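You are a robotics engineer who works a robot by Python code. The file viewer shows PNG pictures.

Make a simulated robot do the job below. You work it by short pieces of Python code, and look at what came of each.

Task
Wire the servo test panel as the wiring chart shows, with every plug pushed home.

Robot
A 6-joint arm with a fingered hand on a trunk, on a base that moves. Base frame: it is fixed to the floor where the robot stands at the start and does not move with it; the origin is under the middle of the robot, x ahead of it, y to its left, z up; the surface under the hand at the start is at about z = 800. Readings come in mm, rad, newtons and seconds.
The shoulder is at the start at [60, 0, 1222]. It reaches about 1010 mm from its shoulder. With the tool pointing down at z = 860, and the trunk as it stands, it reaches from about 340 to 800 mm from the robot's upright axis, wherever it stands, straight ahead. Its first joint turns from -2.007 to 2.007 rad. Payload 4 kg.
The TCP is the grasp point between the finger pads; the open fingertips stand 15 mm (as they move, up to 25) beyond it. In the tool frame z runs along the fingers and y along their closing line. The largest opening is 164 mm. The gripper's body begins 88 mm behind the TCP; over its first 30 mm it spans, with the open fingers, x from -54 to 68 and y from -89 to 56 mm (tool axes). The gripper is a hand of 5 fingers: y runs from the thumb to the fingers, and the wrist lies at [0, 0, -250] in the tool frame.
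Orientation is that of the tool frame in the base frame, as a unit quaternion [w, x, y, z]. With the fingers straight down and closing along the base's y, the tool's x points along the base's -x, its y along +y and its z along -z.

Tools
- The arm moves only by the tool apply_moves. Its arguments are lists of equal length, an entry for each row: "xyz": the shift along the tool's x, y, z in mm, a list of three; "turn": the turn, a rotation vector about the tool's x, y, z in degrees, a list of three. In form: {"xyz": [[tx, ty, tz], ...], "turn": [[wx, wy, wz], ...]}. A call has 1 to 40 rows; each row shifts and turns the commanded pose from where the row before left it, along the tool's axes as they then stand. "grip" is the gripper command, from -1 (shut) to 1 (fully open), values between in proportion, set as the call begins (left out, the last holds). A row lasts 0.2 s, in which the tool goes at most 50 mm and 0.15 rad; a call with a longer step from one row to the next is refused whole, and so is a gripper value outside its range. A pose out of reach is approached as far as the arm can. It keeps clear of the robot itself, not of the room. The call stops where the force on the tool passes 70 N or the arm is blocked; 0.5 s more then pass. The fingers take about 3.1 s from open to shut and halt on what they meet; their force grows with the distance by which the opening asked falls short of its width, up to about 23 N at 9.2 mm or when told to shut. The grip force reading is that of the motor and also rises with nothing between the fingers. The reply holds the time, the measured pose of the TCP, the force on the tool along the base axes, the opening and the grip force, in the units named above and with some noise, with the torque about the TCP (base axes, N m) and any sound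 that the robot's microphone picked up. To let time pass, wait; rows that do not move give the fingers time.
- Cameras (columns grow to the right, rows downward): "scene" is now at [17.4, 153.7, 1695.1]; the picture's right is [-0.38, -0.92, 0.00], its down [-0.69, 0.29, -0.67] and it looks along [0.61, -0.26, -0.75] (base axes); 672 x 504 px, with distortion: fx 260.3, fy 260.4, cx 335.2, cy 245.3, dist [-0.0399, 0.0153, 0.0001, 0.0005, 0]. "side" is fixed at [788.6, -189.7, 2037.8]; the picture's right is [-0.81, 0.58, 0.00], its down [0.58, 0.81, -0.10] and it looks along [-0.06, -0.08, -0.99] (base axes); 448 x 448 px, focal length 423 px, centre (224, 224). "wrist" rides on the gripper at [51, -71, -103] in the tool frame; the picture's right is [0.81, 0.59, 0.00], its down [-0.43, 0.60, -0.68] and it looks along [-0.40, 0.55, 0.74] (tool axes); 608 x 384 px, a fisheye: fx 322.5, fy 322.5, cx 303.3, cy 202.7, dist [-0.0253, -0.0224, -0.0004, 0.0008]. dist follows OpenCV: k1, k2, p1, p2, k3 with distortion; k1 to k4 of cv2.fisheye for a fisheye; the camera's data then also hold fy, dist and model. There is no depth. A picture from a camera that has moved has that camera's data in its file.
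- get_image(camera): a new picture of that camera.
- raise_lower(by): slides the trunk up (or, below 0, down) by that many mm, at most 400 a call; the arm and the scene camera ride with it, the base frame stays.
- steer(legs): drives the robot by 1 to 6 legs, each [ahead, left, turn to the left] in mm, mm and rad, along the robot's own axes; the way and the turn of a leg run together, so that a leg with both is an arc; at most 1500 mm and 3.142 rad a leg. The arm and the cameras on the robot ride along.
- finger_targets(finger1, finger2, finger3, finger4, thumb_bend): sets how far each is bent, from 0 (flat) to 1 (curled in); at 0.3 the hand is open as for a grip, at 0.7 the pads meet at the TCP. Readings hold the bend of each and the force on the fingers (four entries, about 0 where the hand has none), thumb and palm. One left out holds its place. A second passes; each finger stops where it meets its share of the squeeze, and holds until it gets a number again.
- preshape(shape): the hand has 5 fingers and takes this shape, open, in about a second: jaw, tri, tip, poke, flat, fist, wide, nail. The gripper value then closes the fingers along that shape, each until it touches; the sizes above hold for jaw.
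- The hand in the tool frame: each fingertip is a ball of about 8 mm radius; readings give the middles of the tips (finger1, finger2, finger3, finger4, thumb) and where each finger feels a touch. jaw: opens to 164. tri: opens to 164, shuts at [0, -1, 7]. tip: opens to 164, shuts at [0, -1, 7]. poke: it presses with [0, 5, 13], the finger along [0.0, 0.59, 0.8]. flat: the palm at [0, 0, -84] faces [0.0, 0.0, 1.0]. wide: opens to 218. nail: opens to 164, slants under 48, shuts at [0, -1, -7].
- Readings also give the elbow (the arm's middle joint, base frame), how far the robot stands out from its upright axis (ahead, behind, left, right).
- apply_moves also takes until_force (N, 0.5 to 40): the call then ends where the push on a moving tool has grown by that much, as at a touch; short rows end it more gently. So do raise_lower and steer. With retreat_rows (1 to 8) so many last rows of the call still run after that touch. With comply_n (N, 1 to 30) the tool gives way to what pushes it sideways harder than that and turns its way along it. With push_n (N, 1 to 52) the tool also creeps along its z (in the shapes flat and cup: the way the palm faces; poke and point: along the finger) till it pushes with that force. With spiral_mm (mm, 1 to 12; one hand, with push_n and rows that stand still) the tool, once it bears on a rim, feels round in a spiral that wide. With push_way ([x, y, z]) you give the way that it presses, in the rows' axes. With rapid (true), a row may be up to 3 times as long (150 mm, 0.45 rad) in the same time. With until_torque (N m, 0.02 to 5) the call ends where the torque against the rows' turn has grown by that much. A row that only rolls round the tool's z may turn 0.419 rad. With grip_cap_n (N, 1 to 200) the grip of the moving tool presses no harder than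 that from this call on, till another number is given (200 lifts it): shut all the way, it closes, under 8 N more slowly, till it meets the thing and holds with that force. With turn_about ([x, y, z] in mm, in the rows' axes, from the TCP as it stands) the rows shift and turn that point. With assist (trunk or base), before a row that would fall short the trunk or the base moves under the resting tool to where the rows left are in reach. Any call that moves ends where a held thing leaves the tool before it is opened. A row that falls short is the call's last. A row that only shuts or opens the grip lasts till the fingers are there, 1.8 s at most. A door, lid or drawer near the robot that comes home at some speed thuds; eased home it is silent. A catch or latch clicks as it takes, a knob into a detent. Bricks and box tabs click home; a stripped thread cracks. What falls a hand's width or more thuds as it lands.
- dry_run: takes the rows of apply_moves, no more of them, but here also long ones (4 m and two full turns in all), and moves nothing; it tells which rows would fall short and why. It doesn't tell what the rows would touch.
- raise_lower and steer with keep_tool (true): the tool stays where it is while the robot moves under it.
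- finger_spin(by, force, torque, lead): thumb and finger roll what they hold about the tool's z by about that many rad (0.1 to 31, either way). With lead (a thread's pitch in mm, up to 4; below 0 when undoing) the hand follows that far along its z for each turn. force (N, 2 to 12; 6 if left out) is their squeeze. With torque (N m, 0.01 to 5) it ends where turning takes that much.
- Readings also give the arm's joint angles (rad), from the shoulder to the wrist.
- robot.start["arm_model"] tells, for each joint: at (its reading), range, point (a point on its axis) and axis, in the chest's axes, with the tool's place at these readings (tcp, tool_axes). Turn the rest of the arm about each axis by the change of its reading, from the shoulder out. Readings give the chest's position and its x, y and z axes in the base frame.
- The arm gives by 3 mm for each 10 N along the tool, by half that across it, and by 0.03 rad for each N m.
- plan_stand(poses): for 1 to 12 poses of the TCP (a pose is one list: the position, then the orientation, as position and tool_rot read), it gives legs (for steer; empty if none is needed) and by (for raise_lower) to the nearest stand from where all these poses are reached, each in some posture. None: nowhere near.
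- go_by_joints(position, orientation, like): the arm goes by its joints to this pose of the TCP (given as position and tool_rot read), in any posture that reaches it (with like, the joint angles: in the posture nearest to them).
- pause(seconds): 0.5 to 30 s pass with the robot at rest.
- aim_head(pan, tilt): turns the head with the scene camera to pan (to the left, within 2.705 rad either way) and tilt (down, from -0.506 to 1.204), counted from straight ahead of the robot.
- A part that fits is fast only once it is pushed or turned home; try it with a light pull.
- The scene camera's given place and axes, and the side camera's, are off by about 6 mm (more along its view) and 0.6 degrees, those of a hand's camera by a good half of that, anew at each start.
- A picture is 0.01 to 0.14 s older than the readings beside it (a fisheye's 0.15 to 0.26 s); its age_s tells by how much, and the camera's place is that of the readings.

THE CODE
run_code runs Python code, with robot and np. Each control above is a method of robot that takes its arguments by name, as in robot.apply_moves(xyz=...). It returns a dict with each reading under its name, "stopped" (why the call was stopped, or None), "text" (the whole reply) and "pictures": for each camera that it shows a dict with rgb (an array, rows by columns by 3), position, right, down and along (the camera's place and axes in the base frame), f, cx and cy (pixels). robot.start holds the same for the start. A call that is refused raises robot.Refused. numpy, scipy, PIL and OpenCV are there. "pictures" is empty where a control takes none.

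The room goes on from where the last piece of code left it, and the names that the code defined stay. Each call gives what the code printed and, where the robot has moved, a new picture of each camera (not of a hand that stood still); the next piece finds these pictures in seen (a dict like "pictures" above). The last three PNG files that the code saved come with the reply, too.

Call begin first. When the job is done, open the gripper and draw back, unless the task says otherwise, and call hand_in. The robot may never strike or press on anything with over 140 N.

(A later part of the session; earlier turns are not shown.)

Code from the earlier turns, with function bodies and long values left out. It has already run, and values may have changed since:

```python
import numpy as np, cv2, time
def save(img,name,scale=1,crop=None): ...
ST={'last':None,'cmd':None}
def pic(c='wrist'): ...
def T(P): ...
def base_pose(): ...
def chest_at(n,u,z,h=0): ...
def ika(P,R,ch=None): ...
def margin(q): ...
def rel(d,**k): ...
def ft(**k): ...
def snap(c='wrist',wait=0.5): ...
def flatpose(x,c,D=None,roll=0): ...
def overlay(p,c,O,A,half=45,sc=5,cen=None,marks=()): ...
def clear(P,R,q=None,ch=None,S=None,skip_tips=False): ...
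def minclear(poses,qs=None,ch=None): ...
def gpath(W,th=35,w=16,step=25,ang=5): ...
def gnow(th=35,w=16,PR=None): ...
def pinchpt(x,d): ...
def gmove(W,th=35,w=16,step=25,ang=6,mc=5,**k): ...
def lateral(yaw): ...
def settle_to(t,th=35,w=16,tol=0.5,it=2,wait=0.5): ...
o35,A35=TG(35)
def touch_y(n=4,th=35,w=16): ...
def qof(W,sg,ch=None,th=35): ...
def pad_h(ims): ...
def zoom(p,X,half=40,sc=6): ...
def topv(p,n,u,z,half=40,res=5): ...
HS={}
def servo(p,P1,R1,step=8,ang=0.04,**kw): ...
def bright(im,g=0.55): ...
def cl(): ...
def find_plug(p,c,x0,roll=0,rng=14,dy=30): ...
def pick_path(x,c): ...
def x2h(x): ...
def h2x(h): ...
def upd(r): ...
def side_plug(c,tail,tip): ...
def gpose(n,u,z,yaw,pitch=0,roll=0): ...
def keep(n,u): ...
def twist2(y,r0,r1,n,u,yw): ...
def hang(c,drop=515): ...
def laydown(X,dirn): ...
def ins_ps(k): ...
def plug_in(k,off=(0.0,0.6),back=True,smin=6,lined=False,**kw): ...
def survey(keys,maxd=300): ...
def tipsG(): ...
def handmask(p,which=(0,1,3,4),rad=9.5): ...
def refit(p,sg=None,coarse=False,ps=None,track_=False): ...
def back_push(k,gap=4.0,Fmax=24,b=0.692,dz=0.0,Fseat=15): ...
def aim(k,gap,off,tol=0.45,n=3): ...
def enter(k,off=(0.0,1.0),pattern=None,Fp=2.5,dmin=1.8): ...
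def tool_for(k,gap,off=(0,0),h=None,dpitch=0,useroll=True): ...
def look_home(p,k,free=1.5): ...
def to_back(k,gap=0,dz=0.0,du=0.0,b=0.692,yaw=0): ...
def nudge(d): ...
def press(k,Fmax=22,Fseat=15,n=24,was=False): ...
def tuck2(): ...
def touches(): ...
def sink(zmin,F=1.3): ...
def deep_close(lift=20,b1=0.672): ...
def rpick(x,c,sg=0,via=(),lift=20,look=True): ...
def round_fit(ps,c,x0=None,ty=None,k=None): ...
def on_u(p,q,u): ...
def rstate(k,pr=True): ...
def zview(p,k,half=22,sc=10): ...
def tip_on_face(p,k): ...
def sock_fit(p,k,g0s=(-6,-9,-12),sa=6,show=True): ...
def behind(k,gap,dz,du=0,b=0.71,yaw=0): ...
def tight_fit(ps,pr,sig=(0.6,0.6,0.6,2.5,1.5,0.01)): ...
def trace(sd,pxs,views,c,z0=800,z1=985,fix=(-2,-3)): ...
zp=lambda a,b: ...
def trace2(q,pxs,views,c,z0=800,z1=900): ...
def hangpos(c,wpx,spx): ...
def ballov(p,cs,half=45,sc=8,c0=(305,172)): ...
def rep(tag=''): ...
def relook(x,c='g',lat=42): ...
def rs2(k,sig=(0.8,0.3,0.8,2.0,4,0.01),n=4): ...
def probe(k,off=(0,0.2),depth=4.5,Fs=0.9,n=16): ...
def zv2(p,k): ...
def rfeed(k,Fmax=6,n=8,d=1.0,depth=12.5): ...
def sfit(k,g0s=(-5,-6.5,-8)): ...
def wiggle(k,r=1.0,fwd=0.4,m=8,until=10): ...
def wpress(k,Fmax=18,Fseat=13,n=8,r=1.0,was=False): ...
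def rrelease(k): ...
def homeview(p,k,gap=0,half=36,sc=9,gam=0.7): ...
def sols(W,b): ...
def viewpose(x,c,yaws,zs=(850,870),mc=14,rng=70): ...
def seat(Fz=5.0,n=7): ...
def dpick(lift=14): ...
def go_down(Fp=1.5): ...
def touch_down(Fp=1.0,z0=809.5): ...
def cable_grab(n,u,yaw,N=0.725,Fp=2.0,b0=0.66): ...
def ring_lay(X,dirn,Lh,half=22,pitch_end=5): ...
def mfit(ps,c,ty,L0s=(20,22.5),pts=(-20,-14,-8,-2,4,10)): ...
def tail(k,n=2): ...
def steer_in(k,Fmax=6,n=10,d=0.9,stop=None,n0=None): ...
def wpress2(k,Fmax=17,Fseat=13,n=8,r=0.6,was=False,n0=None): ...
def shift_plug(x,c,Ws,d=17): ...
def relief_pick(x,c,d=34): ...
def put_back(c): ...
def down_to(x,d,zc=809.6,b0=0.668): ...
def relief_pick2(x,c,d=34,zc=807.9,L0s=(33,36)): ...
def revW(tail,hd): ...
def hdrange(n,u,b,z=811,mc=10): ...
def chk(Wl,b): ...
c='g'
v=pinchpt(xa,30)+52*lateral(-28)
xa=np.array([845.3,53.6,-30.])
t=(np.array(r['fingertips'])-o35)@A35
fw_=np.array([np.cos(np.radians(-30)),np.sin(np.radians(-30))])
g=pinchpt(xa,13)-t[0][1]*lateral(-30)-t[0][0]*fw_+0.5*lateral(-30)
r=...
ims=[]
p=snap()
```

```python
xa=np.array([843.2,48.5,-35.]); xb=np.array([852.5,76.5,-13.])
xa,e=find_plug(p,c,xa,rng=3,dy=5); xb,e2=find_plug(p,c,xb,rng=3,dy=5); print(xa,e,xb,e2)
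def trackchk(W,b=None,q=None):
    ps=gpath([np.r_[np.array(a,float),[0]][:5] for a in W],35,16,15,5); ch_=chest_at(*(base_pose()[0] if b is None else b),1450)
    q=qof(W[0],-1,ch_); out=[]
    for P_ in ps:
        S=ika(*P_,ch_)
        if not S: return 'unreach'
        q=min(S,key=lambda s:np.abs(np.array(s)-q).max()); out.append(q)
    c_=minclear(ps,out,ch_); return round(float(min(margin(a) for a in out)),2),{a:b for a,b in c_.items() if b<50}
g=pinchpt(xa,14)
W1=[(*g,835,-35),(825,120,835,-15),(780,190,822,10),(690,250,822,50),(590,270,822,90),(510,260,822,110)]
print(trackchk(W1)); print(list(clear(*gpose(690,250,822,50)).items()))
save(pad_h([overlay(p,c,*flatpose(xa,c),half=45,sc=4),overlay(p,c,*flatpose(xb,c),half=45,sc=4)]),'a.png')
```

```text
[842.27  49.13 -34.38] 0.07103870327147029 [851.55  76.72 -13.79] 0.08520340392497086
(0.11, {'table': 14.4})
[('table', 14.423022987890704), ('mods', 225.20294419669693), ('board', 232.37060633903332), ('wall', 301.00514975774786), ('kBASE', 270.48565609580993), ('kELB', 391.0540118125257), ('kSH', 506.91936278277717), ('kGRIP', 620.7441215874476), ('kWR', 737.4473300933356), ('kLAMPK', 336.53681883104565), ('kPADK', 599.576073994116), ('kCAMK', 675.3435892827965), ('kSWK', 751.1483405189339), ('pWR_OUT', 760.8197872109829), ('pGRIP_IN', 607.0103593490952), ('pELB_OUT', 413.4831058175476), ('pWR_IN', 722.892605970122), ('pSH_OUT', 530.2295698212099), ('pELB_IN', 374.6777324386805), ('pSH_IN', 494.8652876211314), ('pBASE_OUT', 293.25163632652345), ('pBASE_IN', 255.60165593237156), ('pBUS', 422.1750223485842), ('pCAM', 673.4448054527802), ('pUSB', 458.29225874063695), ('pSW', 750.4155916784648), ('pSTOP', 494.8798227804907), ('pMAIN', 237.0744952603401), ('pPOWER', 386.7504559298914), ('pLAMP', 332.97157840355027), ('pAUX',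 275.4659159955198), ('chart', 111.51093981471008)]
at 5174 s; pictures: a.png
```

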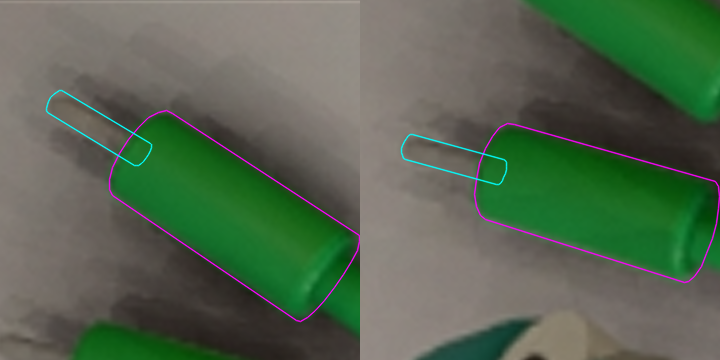

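```python
g0=pinchpt(xa,-7); g=pinchpt(xa,15); yw=xa[2]
gmove([(*g0,845,yw),(*g0,826,yw)],step=12); settle_to([*g0,826],tol=0.7); rel([0,0,813-gnow()[2]],step=1.5,until_force=1.6); rep('front')
rel([*(g-gnow()[:2]),812.3-gnow()[2]],step=2,until_force=2); rep('astride')
for i in range(5):
    gn=gnow(); e=g-gn[:2]
    if gn[2]<811.3 and np.hypot(*e)<1: break
    nudge([*(e*0.6),-float(np.clip(gn[2]-810.9,0,0.7))]); upd(robot.pause(seconds=0.5))
rep('down'); s0=snap(wait=0)
ft(finger1=0.8,finger3=0.8); rep('closed'); rel([0,0,5],step=2); rep('up'); s1=snap(wait=0)
save(pad_h([bright(zoom(q,(330,170),80,3),.8) for q in (s0,s1)]),'a.png')
```

```text
front b 0.66 0.66 f1 [  0.7 -15.3   0.8] f3 [ 0.1 16.4  0.4] ff 0.0 0.3 T [] F [ 0.2 -0.3  0.2] z 813.1
astride b 0.66 0.66 f1 [  0.7 -15.3   0.8] f3 [-0.2 15.8  1.1] ff 0.0 0.1 T [] F [-0.3 -0.1  0.5] z 812.3
down b 0.66 0.65 f1 [ -0.2 -15.1   0.4] f3 [ 1.1 16.5  1.1] ff 0.1 5.6 T [(3, [-13.0, 33.0, 2.5])] F [ 0.1 -0.9  7.2] z 810.9
closed b 0.71 0.69 f1 [ 0.7 -8.5  5.5] f3 [ 2.3 11.8  3.5] ff 7.3 7.3 T [(1, [2.7, -5.0, 0.3]), (3, [2.8, 7.0, 0.8])] F [-0.1 -0.5  1.4] z 808.6
up b 0.71 0.69 f1 [ 0.7 -8.5  5.5] f3 [ 2.3 11.8  3.5] ff 7.2 6.1 T [(1, [2.4, -5.5, -0.9]), (3, [3.0, 6.4, 1.3])] F [0.1 0.1 0.1] z 814.3
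at 5195 s; pictures: scene, wrist, side, a.png
```

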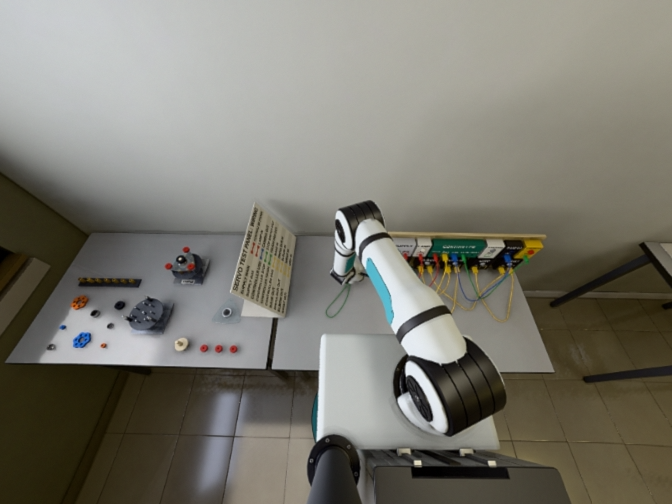

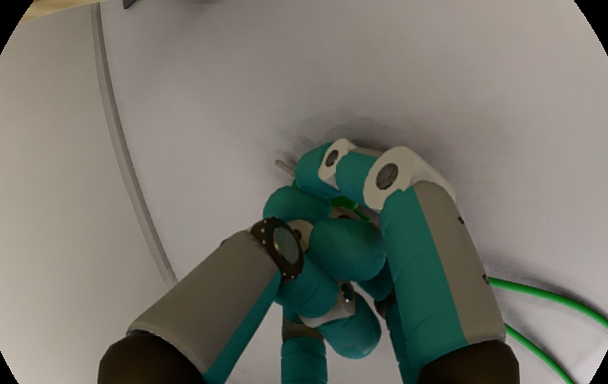

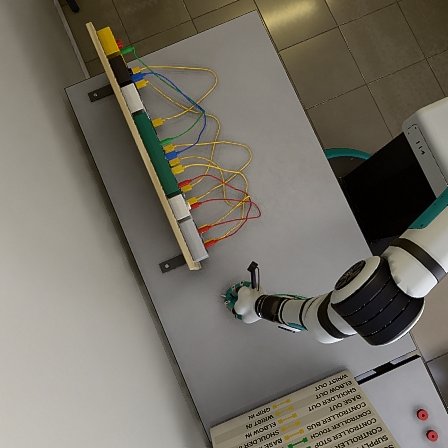

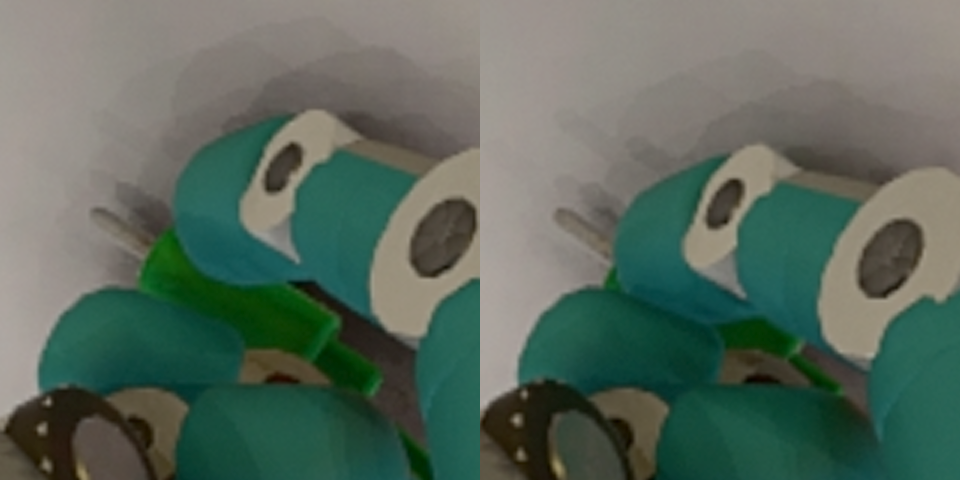

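```python
rel([0,0,832-gnow()[2]],step=3); rep('lifted')
gmove([(825,120,832,-15),(785,185,820,10)],step=8,ang=4); rep('over')
if len(touches())>1:
    gmove([(690,245,818,50),(590,265,818,90),(510,255,818,105)],step=8,ang=4); rep('front')
```

```text
lifted b 0.71 0.69 f1 [ 0.7 -8.5  5.5] f3 [ 2.3 11.8  3.5] ff 7.2 6.2 T [(1, [2.3, -4.8, 0.1]), (3, [2.5, 6.9, 1.5])] F [ 0.1 -0.3 -0.7] z 831.6
over b 0.71 0.69 f1 [ 0.7 -8.5  5.5] f3 [ 2.3 11.8  3.5] ff 7.4 6.2 T [(1, [1.8, -5.0, -1.6]), (3, [2.3, 6.7, 0.7])] F [-0.3 -0.1  0. ] z 818.8
front b 0.71 0.69 f1 [ 0.7 -8.5  5.5] f3 [ 2.3 11.8  3.5] ff 7.6 6.1 T [(1, [2.0, -4.9, -2.0]), (3, [2.6, 6.2, 0.8])] F [ 0.2  0.1 -0.3] z 817.3
at 5210 s; pictures: scene, wrist, side
```

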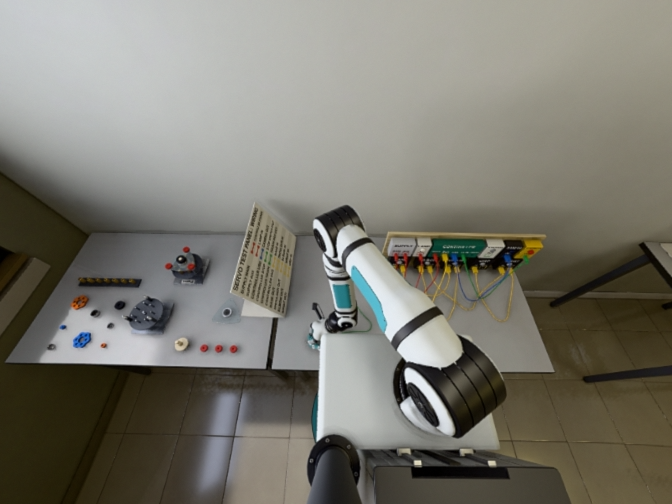

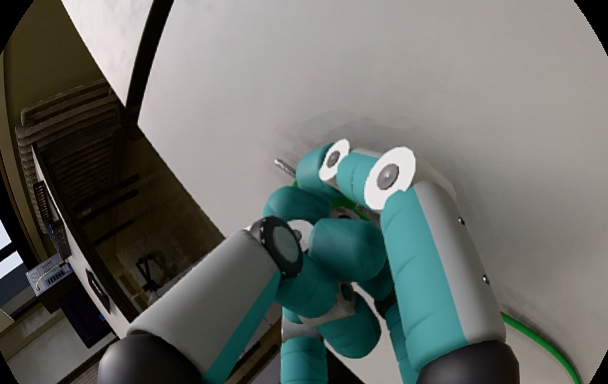

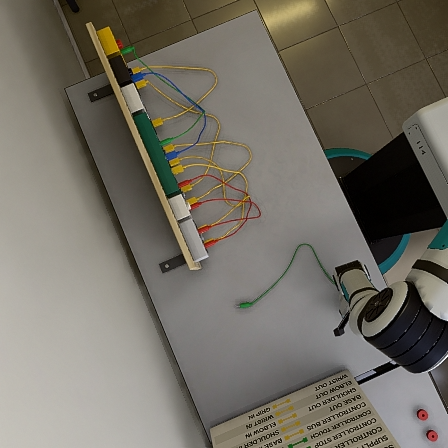

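```python
rel([0,0,810.5-gnow()[2]],step=1,until_force=1.5); ft(finger1=0.66,finger3=0.66); rel([0,0,40],step=6); gA=gnow(); print(gA)
gmove([(560,240,920,90)]); ps_=pic('side'); save(zoom(ps_,(248,302),25,12),'a.png')
x=side_plug(c,(252,303),(234.5,307.5))
print(chk(pick_path(x,c),base_pose()[0]))
```

```text
[510.39 255.4  851.69 105.05   0.24  -0.05]
side fit [812.18  94.86 -13.16] 0.11
[(0.42, 'table', 112), (0.45, 'table', 35), (0.52, 'table', 35), (0.52, 'table', 3), (0.49, 'mods', 106)]
at 5216 s; pictures: scene, wrist, side, a.png
```

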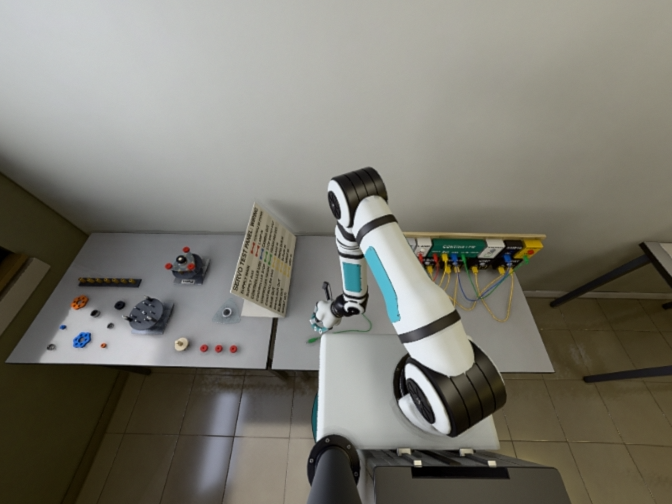

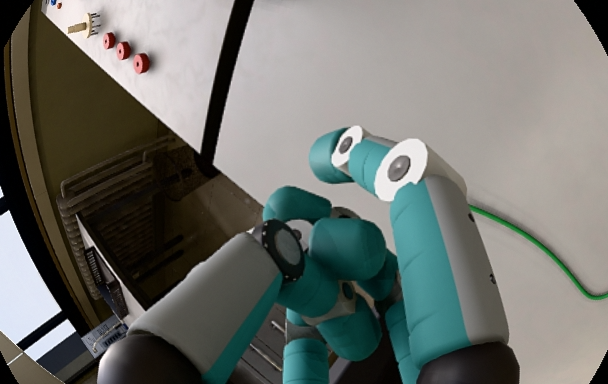

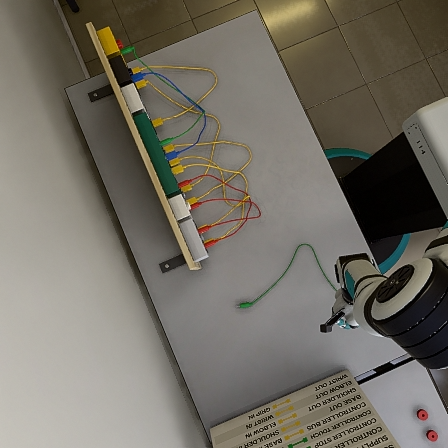

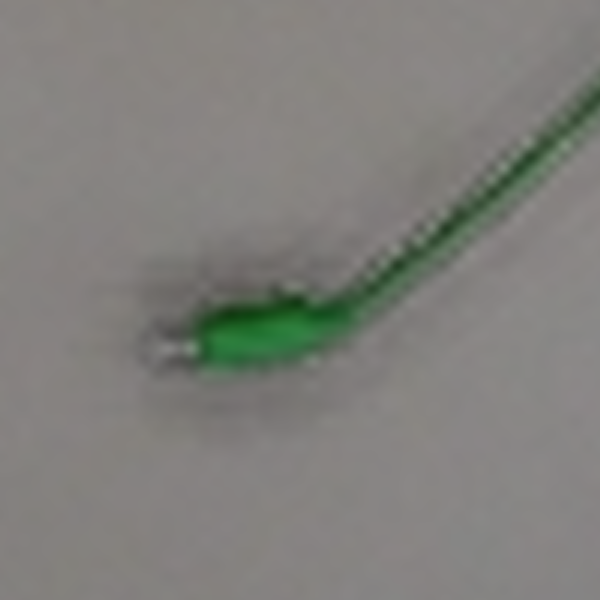

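```python
pp=pick_path(x,c); gmove([(680,200,930,40),pp[0]]); gmove([(*pp[1][:2],860,pp[1][3])])
x,im=relook(x,c); x,im=relook(x,c); save(im,'b.png'); ok=relief_pick2(x,c,d=33,L0s=(32,35)); print(ok)
```

```text
plug [812.2   93.42 -12.96] 0.09
plug [812.55  93.77 -13.  ] 0.09
down b 0.66 0.66 f1 [  0.  -13.9   0.6] f3 [ 0.1 15.2  0.8] ff 0.0 0.0 T [] F [0.2 0.2 0. ] z 810.4
   off [0.2 0.7]
preload b 0.66 0.66 f1 [  0.5 -14.7  -0.2] f3 [-1.  15.9 -0.1] ff 2.7 1.4 T [(1, [2.6, -12.8, -10.2]), (3, [0.0, 12.6, -10.3])] F [ 0.2 -0.1  4.3] z 810.9
half b 0.73 0.71 f1 [ 0.4 -5.3  5.4] f3 [0.5 9.6 4.4] ff 3.2 3.5 T [(1, [2.5, -1.1, -2.2]), (3, [1.9, 4.3, -0.6])] F [ 0.1  0.  -0.4] z 809.1
level b 0.73 0.71 f1 [ 1.  -5.9  6.9] f3 [0.8 9.2 6.7] ff 3.9 3.8 T [(1, [2.8, -1.5, -1.4]), (3, [2.0, 5.0, 0.2])] F [-0.4 -0.6  1. ] z 808.2
closed b 0.73 0.71 f1 [ 1.2 -6.3  8.4] f3 [0.8 9.2 6.7] ff 7.4 7.7 T [(1, [3.5, -1.8, -1.0]), (3, [3.7, 4.5, -1.1])] F [-0.1 -0.1  0.1] z 808.0
up b 0.73 0.71 f1 [ 1.2 -6.3  8.4] f3 [0.8 9.2 6.7] ff 7.2 7.8 T [(1, [4.3, -1.8, -0.7]), (3, [3.1, 4.2, -1.3])] F [-0.2  0.3 -0.1] z 821.6
  fit [35.7  1.6 -0.7 -0.3 -1.  -0. ] e 0.20 n 151
  fit [35.7  1.6 -0.7 -0.2 -0.9  0. ] e 0.20 n 151
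True
at 5246 s; pictures: scene, wrist, side, b.png, a.png
```

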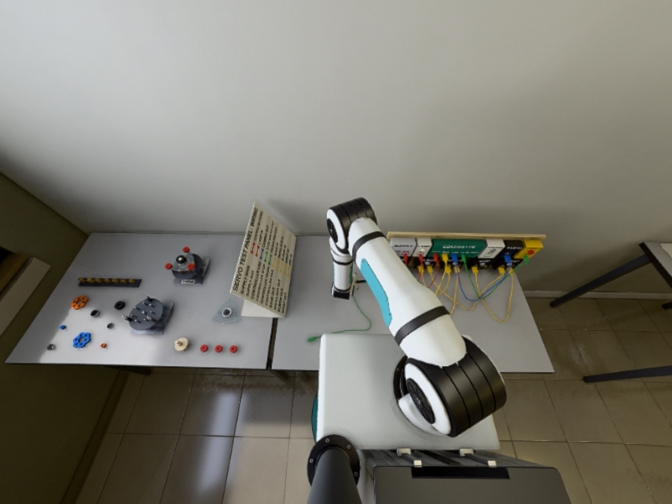

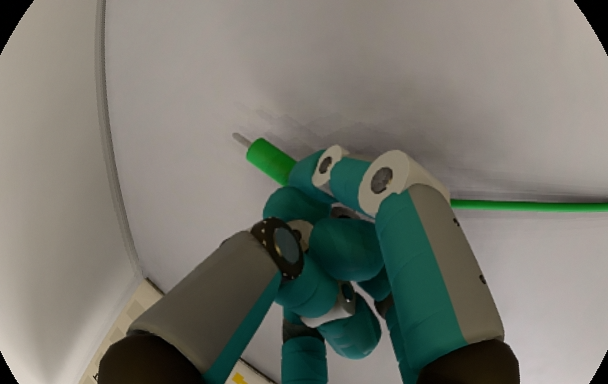

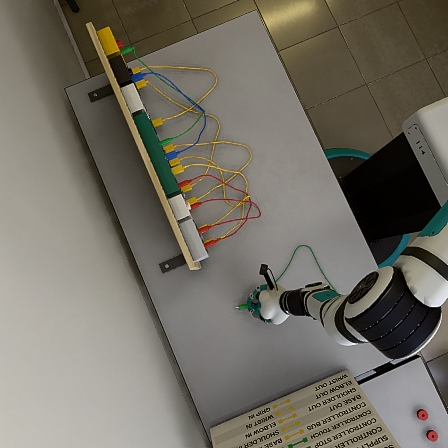

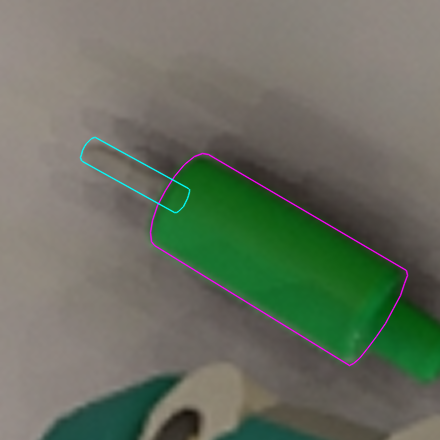

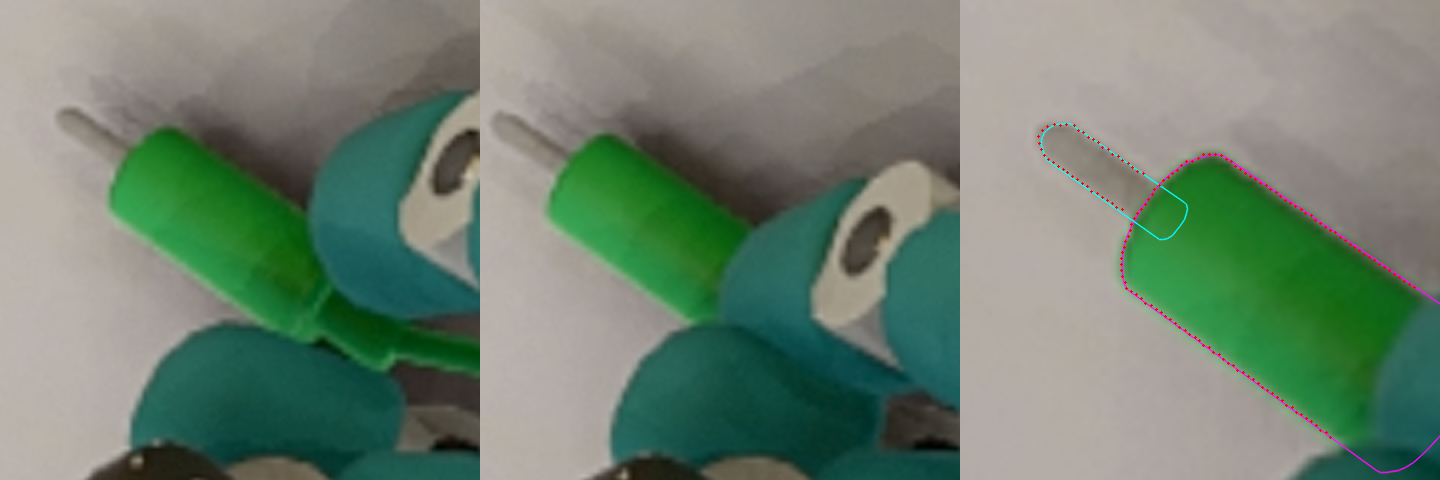

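```python
for d in ([0,0,12],[0,0,-12],[0,20,0],[0,-20,0],[15,0,12],[-15,0,-8]): rel(d,step=25)
rep('shaken'); gmove([(765,55,835,-55)],step=12,ang=6); rep('turned')
save(mfit([snap()],c,touch_y(4),L0s=(32,35),pts=(-8,-2,4)),'a.png')
for b in [(245,-25),(200,-50),(150,-100),(120,-150)]:
    print(b,trackchk([(765,55,835,-55),(720,0,950,-70),(640,-80,980,-85),(560,-200,950,-90),(510,-320,880,-90)],b))
for b in [(150,-380),(100,-400),(100,-480)]:
    print(b,trackchk([(510,-320,880,-90),(500,-500,840,-90),(500,-640,840,-90),(560,-600,930,-50),(640,-480,985,0)],b))
```

```text
shaken b 0.73 0.71 f1 [ 1.2 -6.3  8.4] f3 [0.8 9.2 6.7] ff 7.3 8.2 T [(1, [2.8, -1.8, -1.2]), (3, [3.5, 4.2, -0.5])] F [-0.2 -0.1 -0.3] z 823.7
turned b 0.73 0.71 f1 [ 1.2 -6.3  8.4] f3 [0.8 9.2 6.7] ff 7.2 8.7 T [(1, [2.8, -1.4, -1.4]), (3, [3.5, 5.0, -1.1])] F [-0.  -0.1 -0.2] z 836.2
  fit [35.8  1.9 -0.8 -0.5 -1.   0. ] e 0.16 n 154
  fit [35.8  1.9 -0.8 -0.4 -1.   0. ] e 0.16 n 154
(245, -25) (0.27, {'table': 45.2})
(200, -50) (0.13, {'table': 45.2})
(150, -100) (-0.13, {'table': 45.2})
(120, -150) (-0.11, {'table': 45.2})
(150, -380) (0.3, {'table': 38.7})
(100, -400) (0.39, {'table': 38.7})
(100, -480) (0.31, {'table': 38.7})
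at 5255 s; pictures: scene, wrist, side, a.png
```

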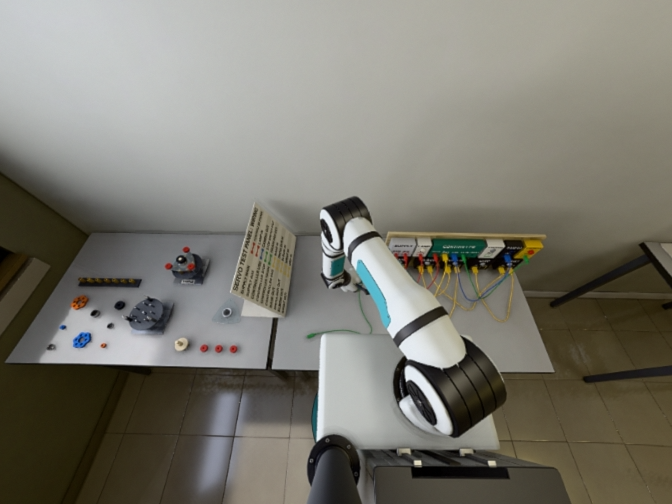

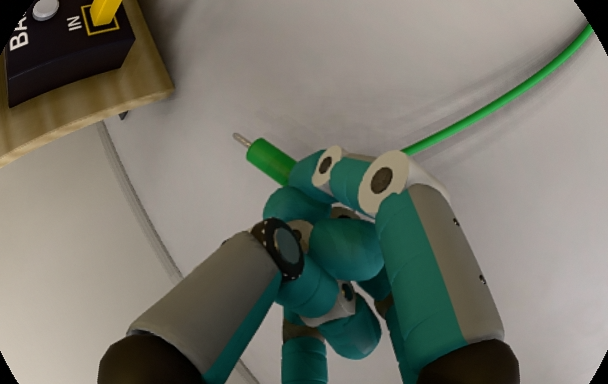

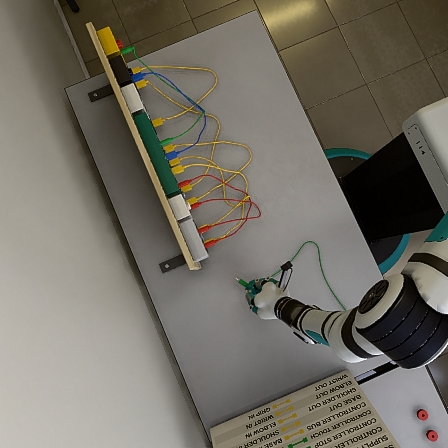

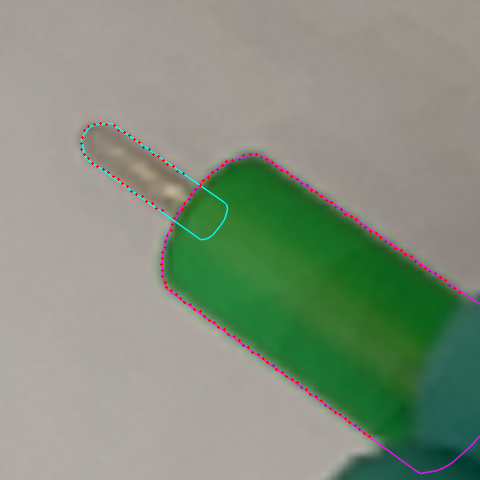

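```python
gmove([(725,20,930,-65),(660,-50,970,-75)],step=12,ang=4); rep('1'); s1=pic('side')
gmove([(590,-130,960,-80),(540,-220,920,-85)],step=12,ang=4); rep('2'); s2=pic('side')
save(pad_h([topv(q,620,0,803,half=300,res=1.2) for q in (s1,s2)]),'a.png')
```

```text
1 b 0.73 0.71 f1 [ 1.2 -6.3  8.4] f3 [0.8 9.2 6.7] ff 7.0 8.9 T [(1, [2.8, -1.0, -1.2]), (3, [4.0, 4.7, -0.5])] F [0.2 0.2 0.1] z 971.0
2 b 0.73 0.71 f1 [ 1.2 -6.3  8.4] f3 [0.8 9.2 6.7] ff 7.1 8.8 T [(1, [3.0, -1.1, -0.6]), (3, [3.5, 4.5, -1.2])] F [0.2 0.1 0.2] z 919.1
at 5268 s; pictures: scene, wrist, side, a.png
```

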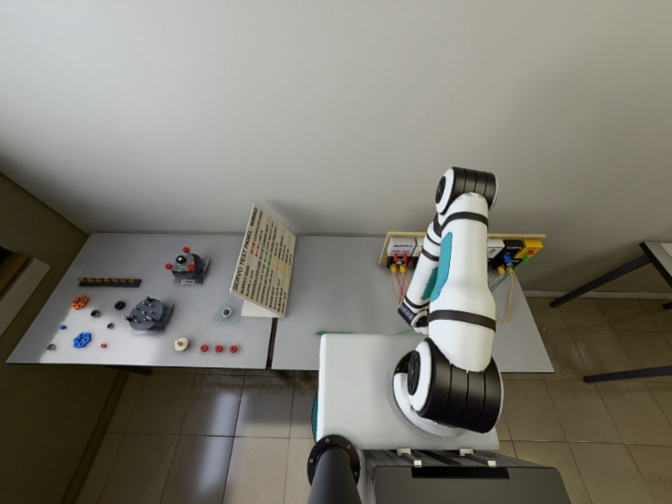

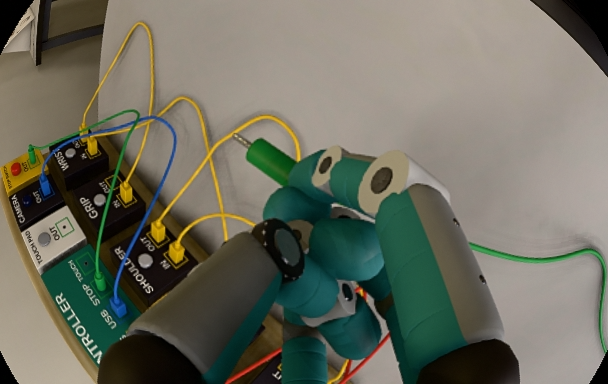

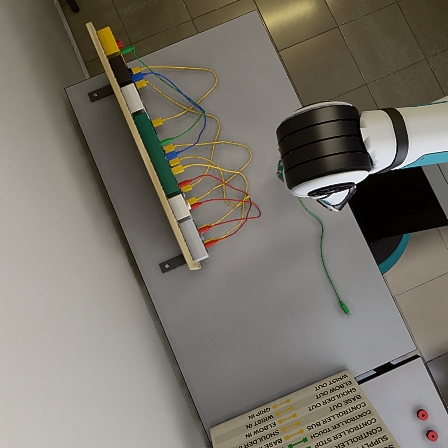

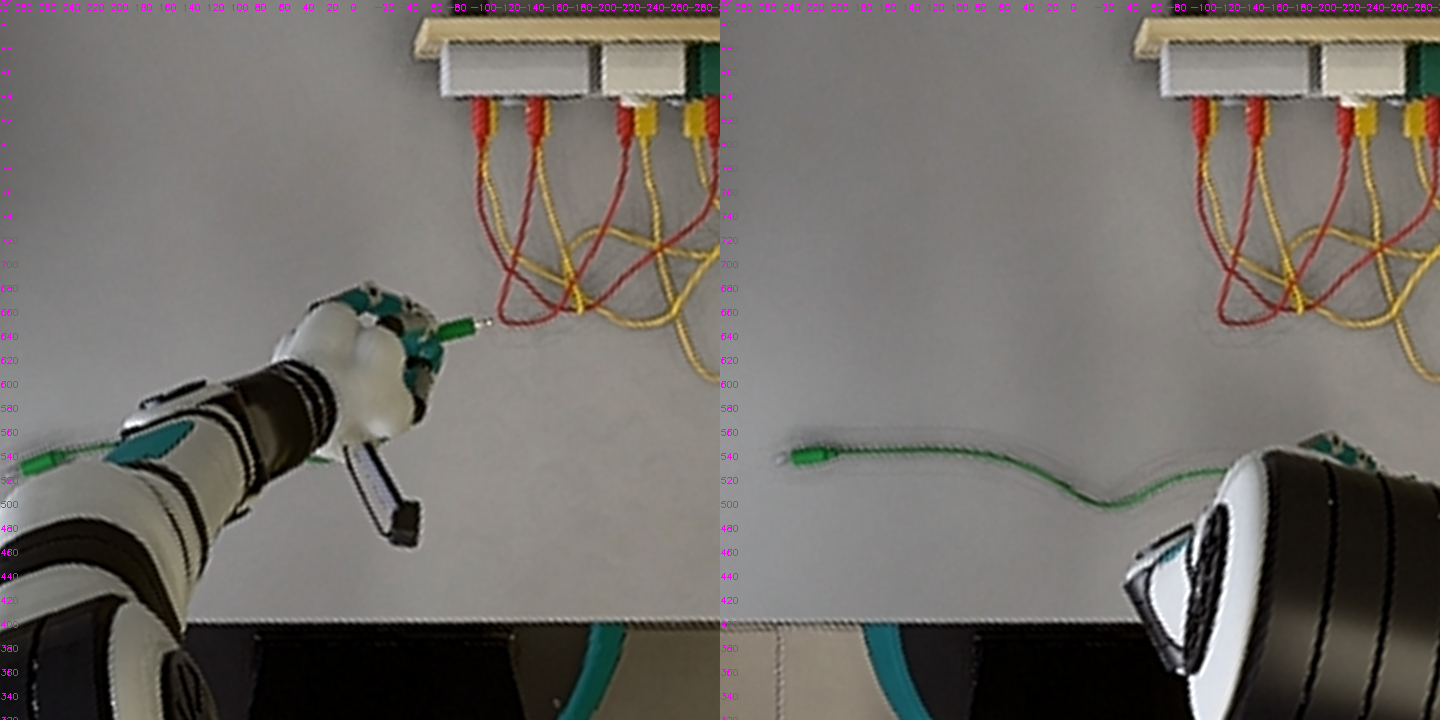

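```python
gmove([(515,-320,860,-88)],step=12,ang=4); rep('3'); keep(140,-370); rep('4')
gmove([(505,-480,845,-88),(505,-640,845,-85)],step=12,ang=4); rep('5'); s2=pic('side')
save(topv(s2,620,-380,803,half=330,res=1.4),'a.png')
```

```text
3 b 0.73 0.71 f1 [ 1.2 -6.3  8.4] f3 [0.8 9.2 6.7] ff 7.1 8.9 T [(1, [2.5, -1.4, -1.0]), (3, [3.4, 4.8, -1.1])] F [-0.2  0.1 -0.3] z 859.2
base (array([ 140.61, -361.29]), np.float64(0.010803962408383022)) None
None [ 517.22 -308.41  859.33  -87.43   -0.06    0.08] [-0.553, 1.379, 0.0, 1.826, 2.004, -0.581, -2.41]
4 b 0.73 0.71 f1 [ 1.2 -6.3  8.4] f3 [0.8 9.2 6.7] ff 7.1 8.8 T [(1, [2.5, -1.1, -1.4]), (3, [3.4, 4.2, -0.6])] F [-0.2  0.2 -0.2] z 859.4
5 b 0.73 0.71 f1 [ 1.2 -6.3  8.4] f3 [0.8 9.2 6.7] ff 7.0 8.8 T [(1, [3.4, -1.4, -0.7]), (3, [3.0, 4.6, -0.9])] F [ 0.2 -0.  -0.4] z 846.0
at 5290 s; pictures: scene, wrist, side, a.png
```

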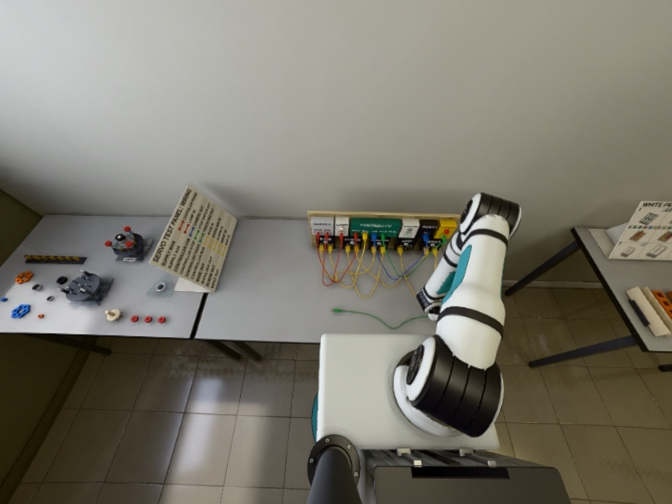

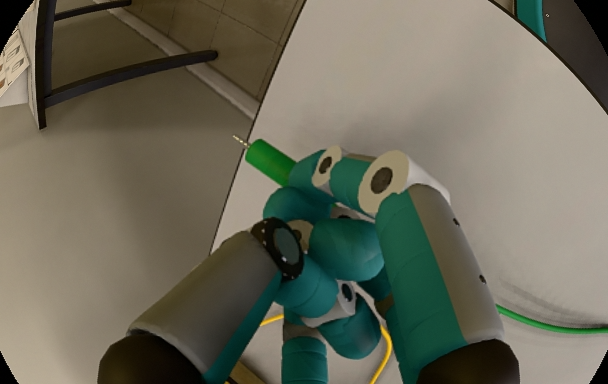

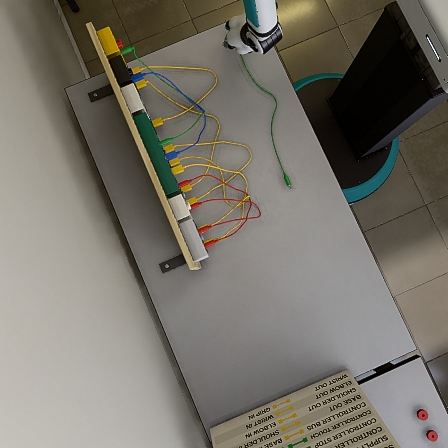

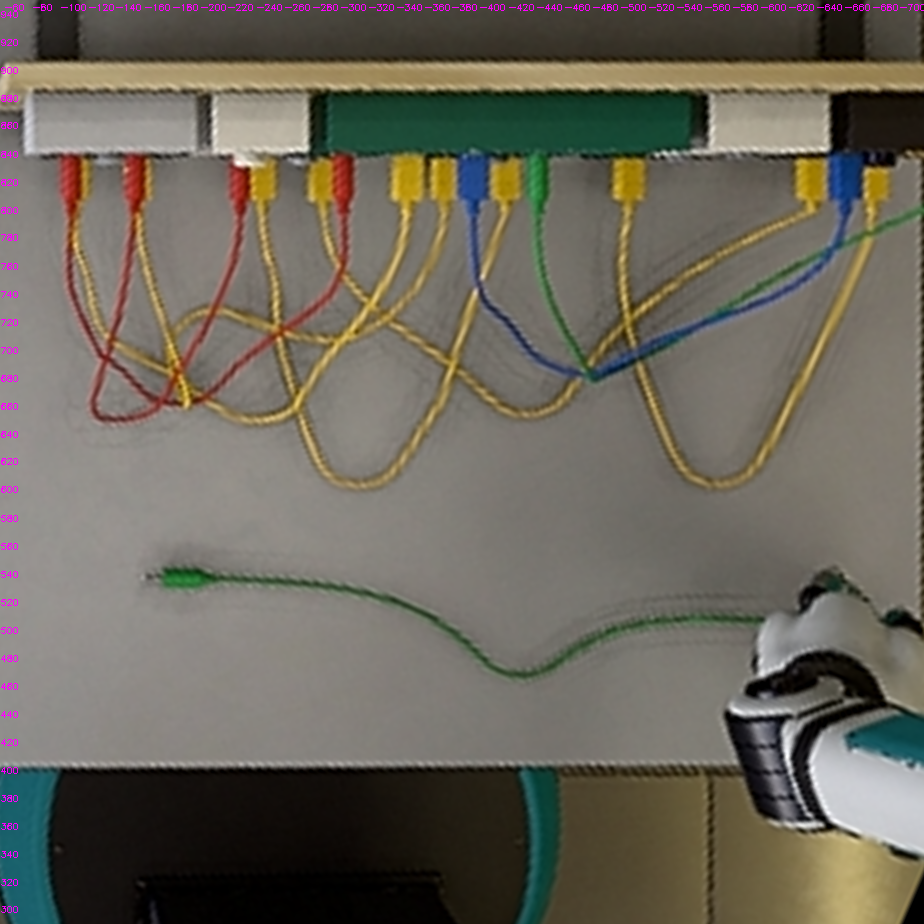

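```python
k='TOUCH'
gmove([(535,-570,920,-60),(590,-490,975,-25),(650,-435,990,-3)],step=12,ang=4); rep('6')
keep(260,-260); rep('7'); gmove([(712,-420,985,0)],step=12,ang=4)
im0=mfit([snap()],c,touch_y(4),L0s=(33,36),pts=(-8,-2,4)); h0=h2x(HS['h'])
p,im=rs2(k); save(pad_h([im0,im]),'a.png'); print(gnow())
```

```text
6 b 0.73 0.71 f1 [ 1.2 -6.3  8.4] f3 [0.6 8.9 5.8] ff 7.0 8.8 T [(1, [2.6, -0.8, -1.1]), (3, [3.8, 4.3, -0.8])] F [-0.1  0.3  0.2] z 987.9
base (array([ 256.43, -263.02]), np.float64(-0.00033507090723627897)) None
None [ 647.47 -439.91  988.08   -3.36    0.33   -0.18] [0.728, 1.016, 0.0, 2.386, -0.499, -0.824, -2.737]
7 b 0.73 0.71 f1 [ 1.2 -6.3  8.4] f3 [0.6 8.9 5.8] ff 7.1 8.8 T [(1, [3.1, -1.3, -0.7]), (3, [3.8, 4.4, -0.2])] F [ 0.2 -0.1 -0.4] z 987.9
  fit [36.4  1.5 -0.1  0.5 -7.4 -0. ] e 0.21 n 141
  fit [36.3  1.3  0.1  0.6 -7.2 -0. ] e 0.22 n 141
touch [[3.9, -1.8, -0.7], [2.9, 4.7, -0.5]] yaw 9.0 fit [36.3  1.4  0.1  0.7 -7.1 -0. ] e 0.23 n 141 
   tip [-68.5   1.   20.9   0.7  -7.1  -0.1] nl 1 ff [6.9, 0.1, 8.7] {}
[ 712.58 -421.    985.7    -0.25    0.     -0.12]
at 5314 s; pictures: scene, wrist, side, a.png
```

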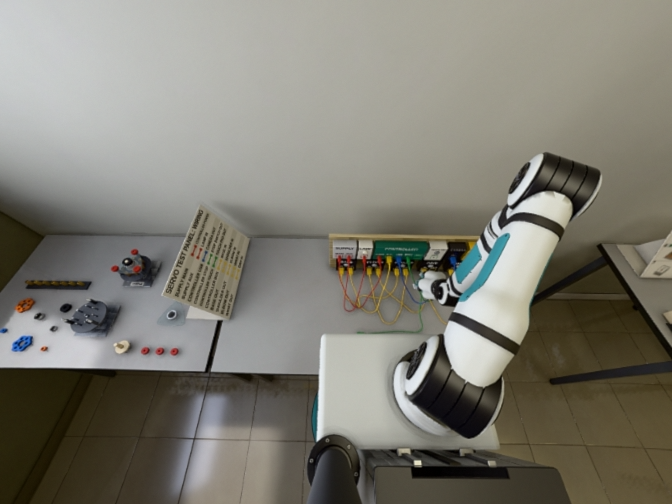

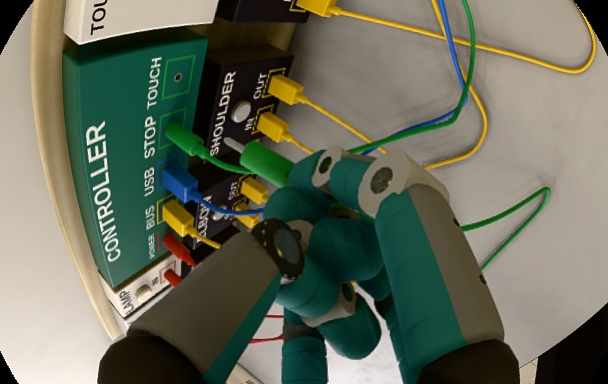

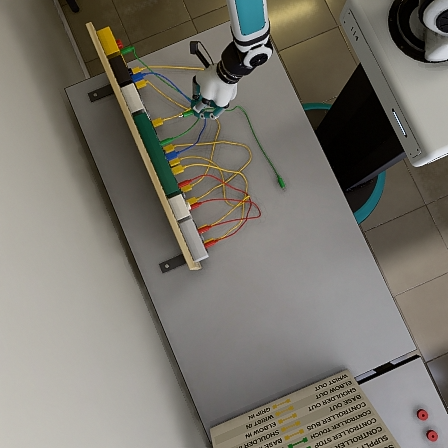

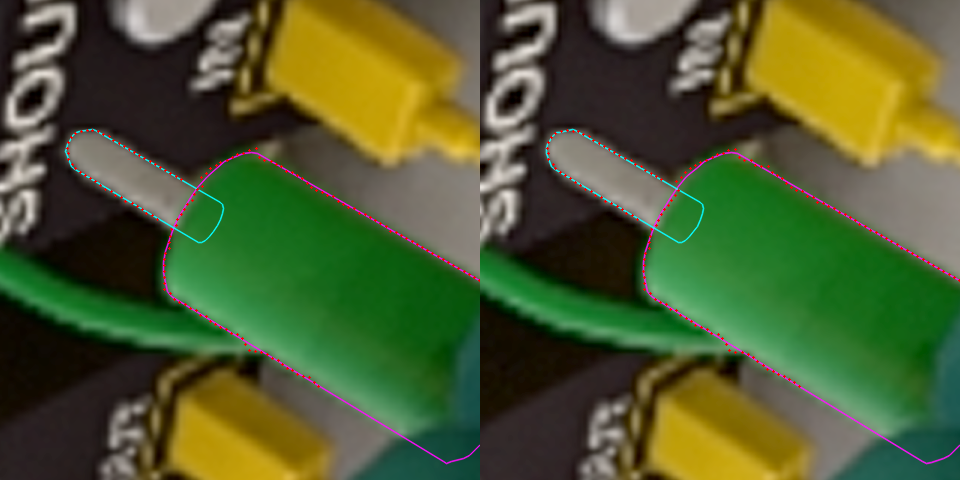

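```python
servo(p,*tool_for(k,30)); p,im=rs2(k); servo(p,*tool_for(k,18)); p,im2=rs2(k); save(pad_h([im,im2]),'a.png'); print(gnow(),ST['last']['joint angles'])
```

```text
touch [[3.8, -1.7, -0.5], [3.6, 4.3, -0.8]] yaw 2.5 fit [36.1  1.3  0.2  0.4 -7.5 -0. ] e 0.22 n 154 
   tip [-31.2   1.2  -0.7  -0.1  -0.6   0. ] nl 1 ff [7.0, 0.0, 8.7] {}
touch [[3.5, -1.8, -0.6], [3.6, 4.0, -0.6]] yaw -0.7 fit [36.5  1.2  0.3  1.1 -6.6 -0. ] e 0.29 n 157 
   tip [-18.4  -0.2  -0.5   0.7   0.8   0.1] nl 1 ff [7.0, 0.0, 8.8] {}
[ 763.24 -421.54  971.31   -0.63    7.37   -0.1 ] [0.445, 1.009, 0.0, 2.11, -0.45, -0.463, -2.496]
at 5325 s; pictures: scene, wrist, side, a.png
```

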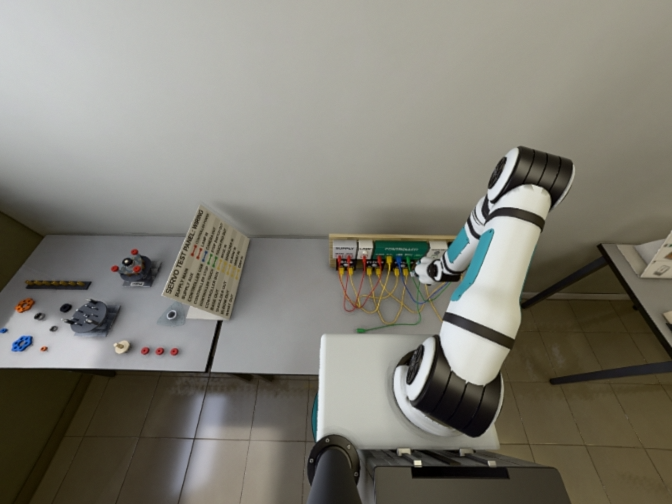

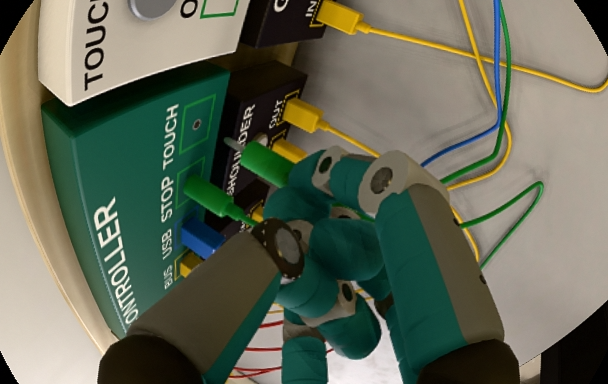

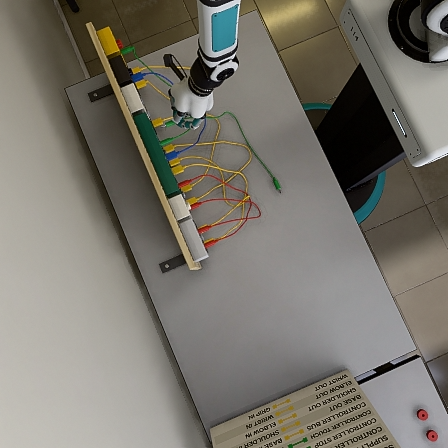

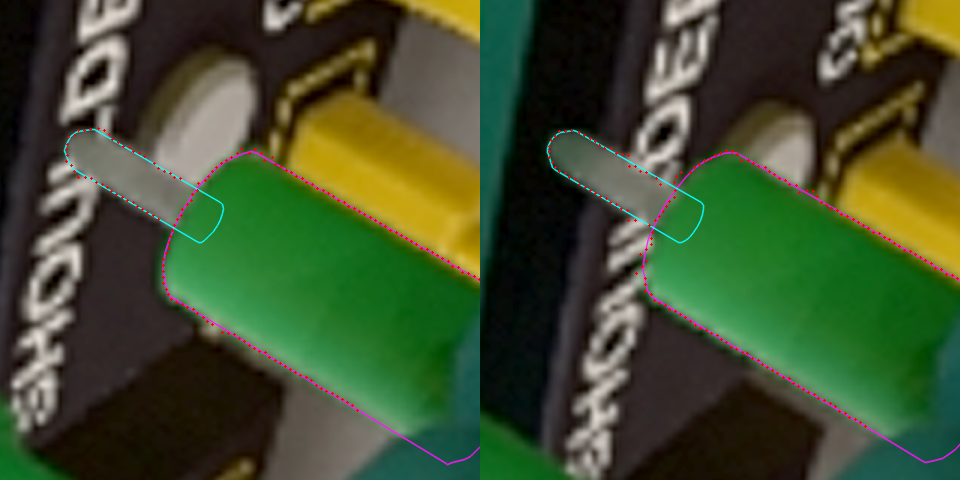

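```python
HS['h']=x2h(np.array([36.3,1.35,0.15,0.6,-7.2,0])); p['h']=HS['h']
servo(p,*tool_for(k,3.5,(0,0.2))); print(cl())
p=probe(k,depth=6,n=20); save(pad_h([zv2(p,k),bright(zoom(p,(235,145),40,6),.7)]),'a.png')
```

```text
{}
  tip [-3.5  0.8  0.3] nl 0 F [-0.4  0.3 -0.2] ff 7.1 8.9 [[3.3, -1.6, -0.5], [3.1, 5.0, -0.7]]
  tip [-2.  -0.1  1. ] nl 0 F [ 0.1 -0.1 -0.2] ff 7.0 8.8 [[3.9, -2.2, -0.6], [2.8, 5.3, -0.5]]
  tip [-1.3  0.3  0.1] nl 0 F [ 0.   0.  -0.2] ff 7.0 8.8 [[3.3, -2.1, -0.7], [3.0, 4.1, -0.3]]
  tip [-1.3  0.3  0.1] nl 0 F [ 0.1 -0.1  0.1] ff 7.0 8.8 [[3.6, -2.1, -1.1], [3.3, 4.7, -0.4]]
  tip [ 0.2  0.2 -0.3] nl 0 F [-0.1 -0.  -0.1] ff 7.0 8.8 [[3.7, -1.2, -0.4], [3.2, 4.5, -0.7]]
  tip [1.  0.8 0.2] nl 0 F [0.  0.3 0. ] ff 7.0 8.9 [[3.9, -1.4, 0.2], [2.7, 4.5, -0.8]]
  tip [1.8 0.3 0.3] nl 0 F [-0.2  0.2 -0.2] ff 7.0 8.8 [[3.1, -1.4, -0.6], [3.5, 3.9, -0.9]]
  tip [2.9 0.6 0.4] nl 0 F [-0.2  0.4 -0.1] ff 7.0 8.9 [[3.4, -0.7, -0.6], [3.6, 4.9, -1.0]]
  tip [2.9 0.6 0.4] nl 0 F [-0.3 -0.2 -0.3] ff 7.1 8.9 [[3.1, -1.4, -1.2], [3.0, 4.0, -0.7]]
  tip [ 3.8 -0.   0.6] nl 0 F [-1.6 -0.3 -0.2] ff 7.7 9.9 [[2.5, -1.3, -1.2], [2.9, 4.9, -0.8]]
at 5342 s; pictures: scene, wrist, side, a.png
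```

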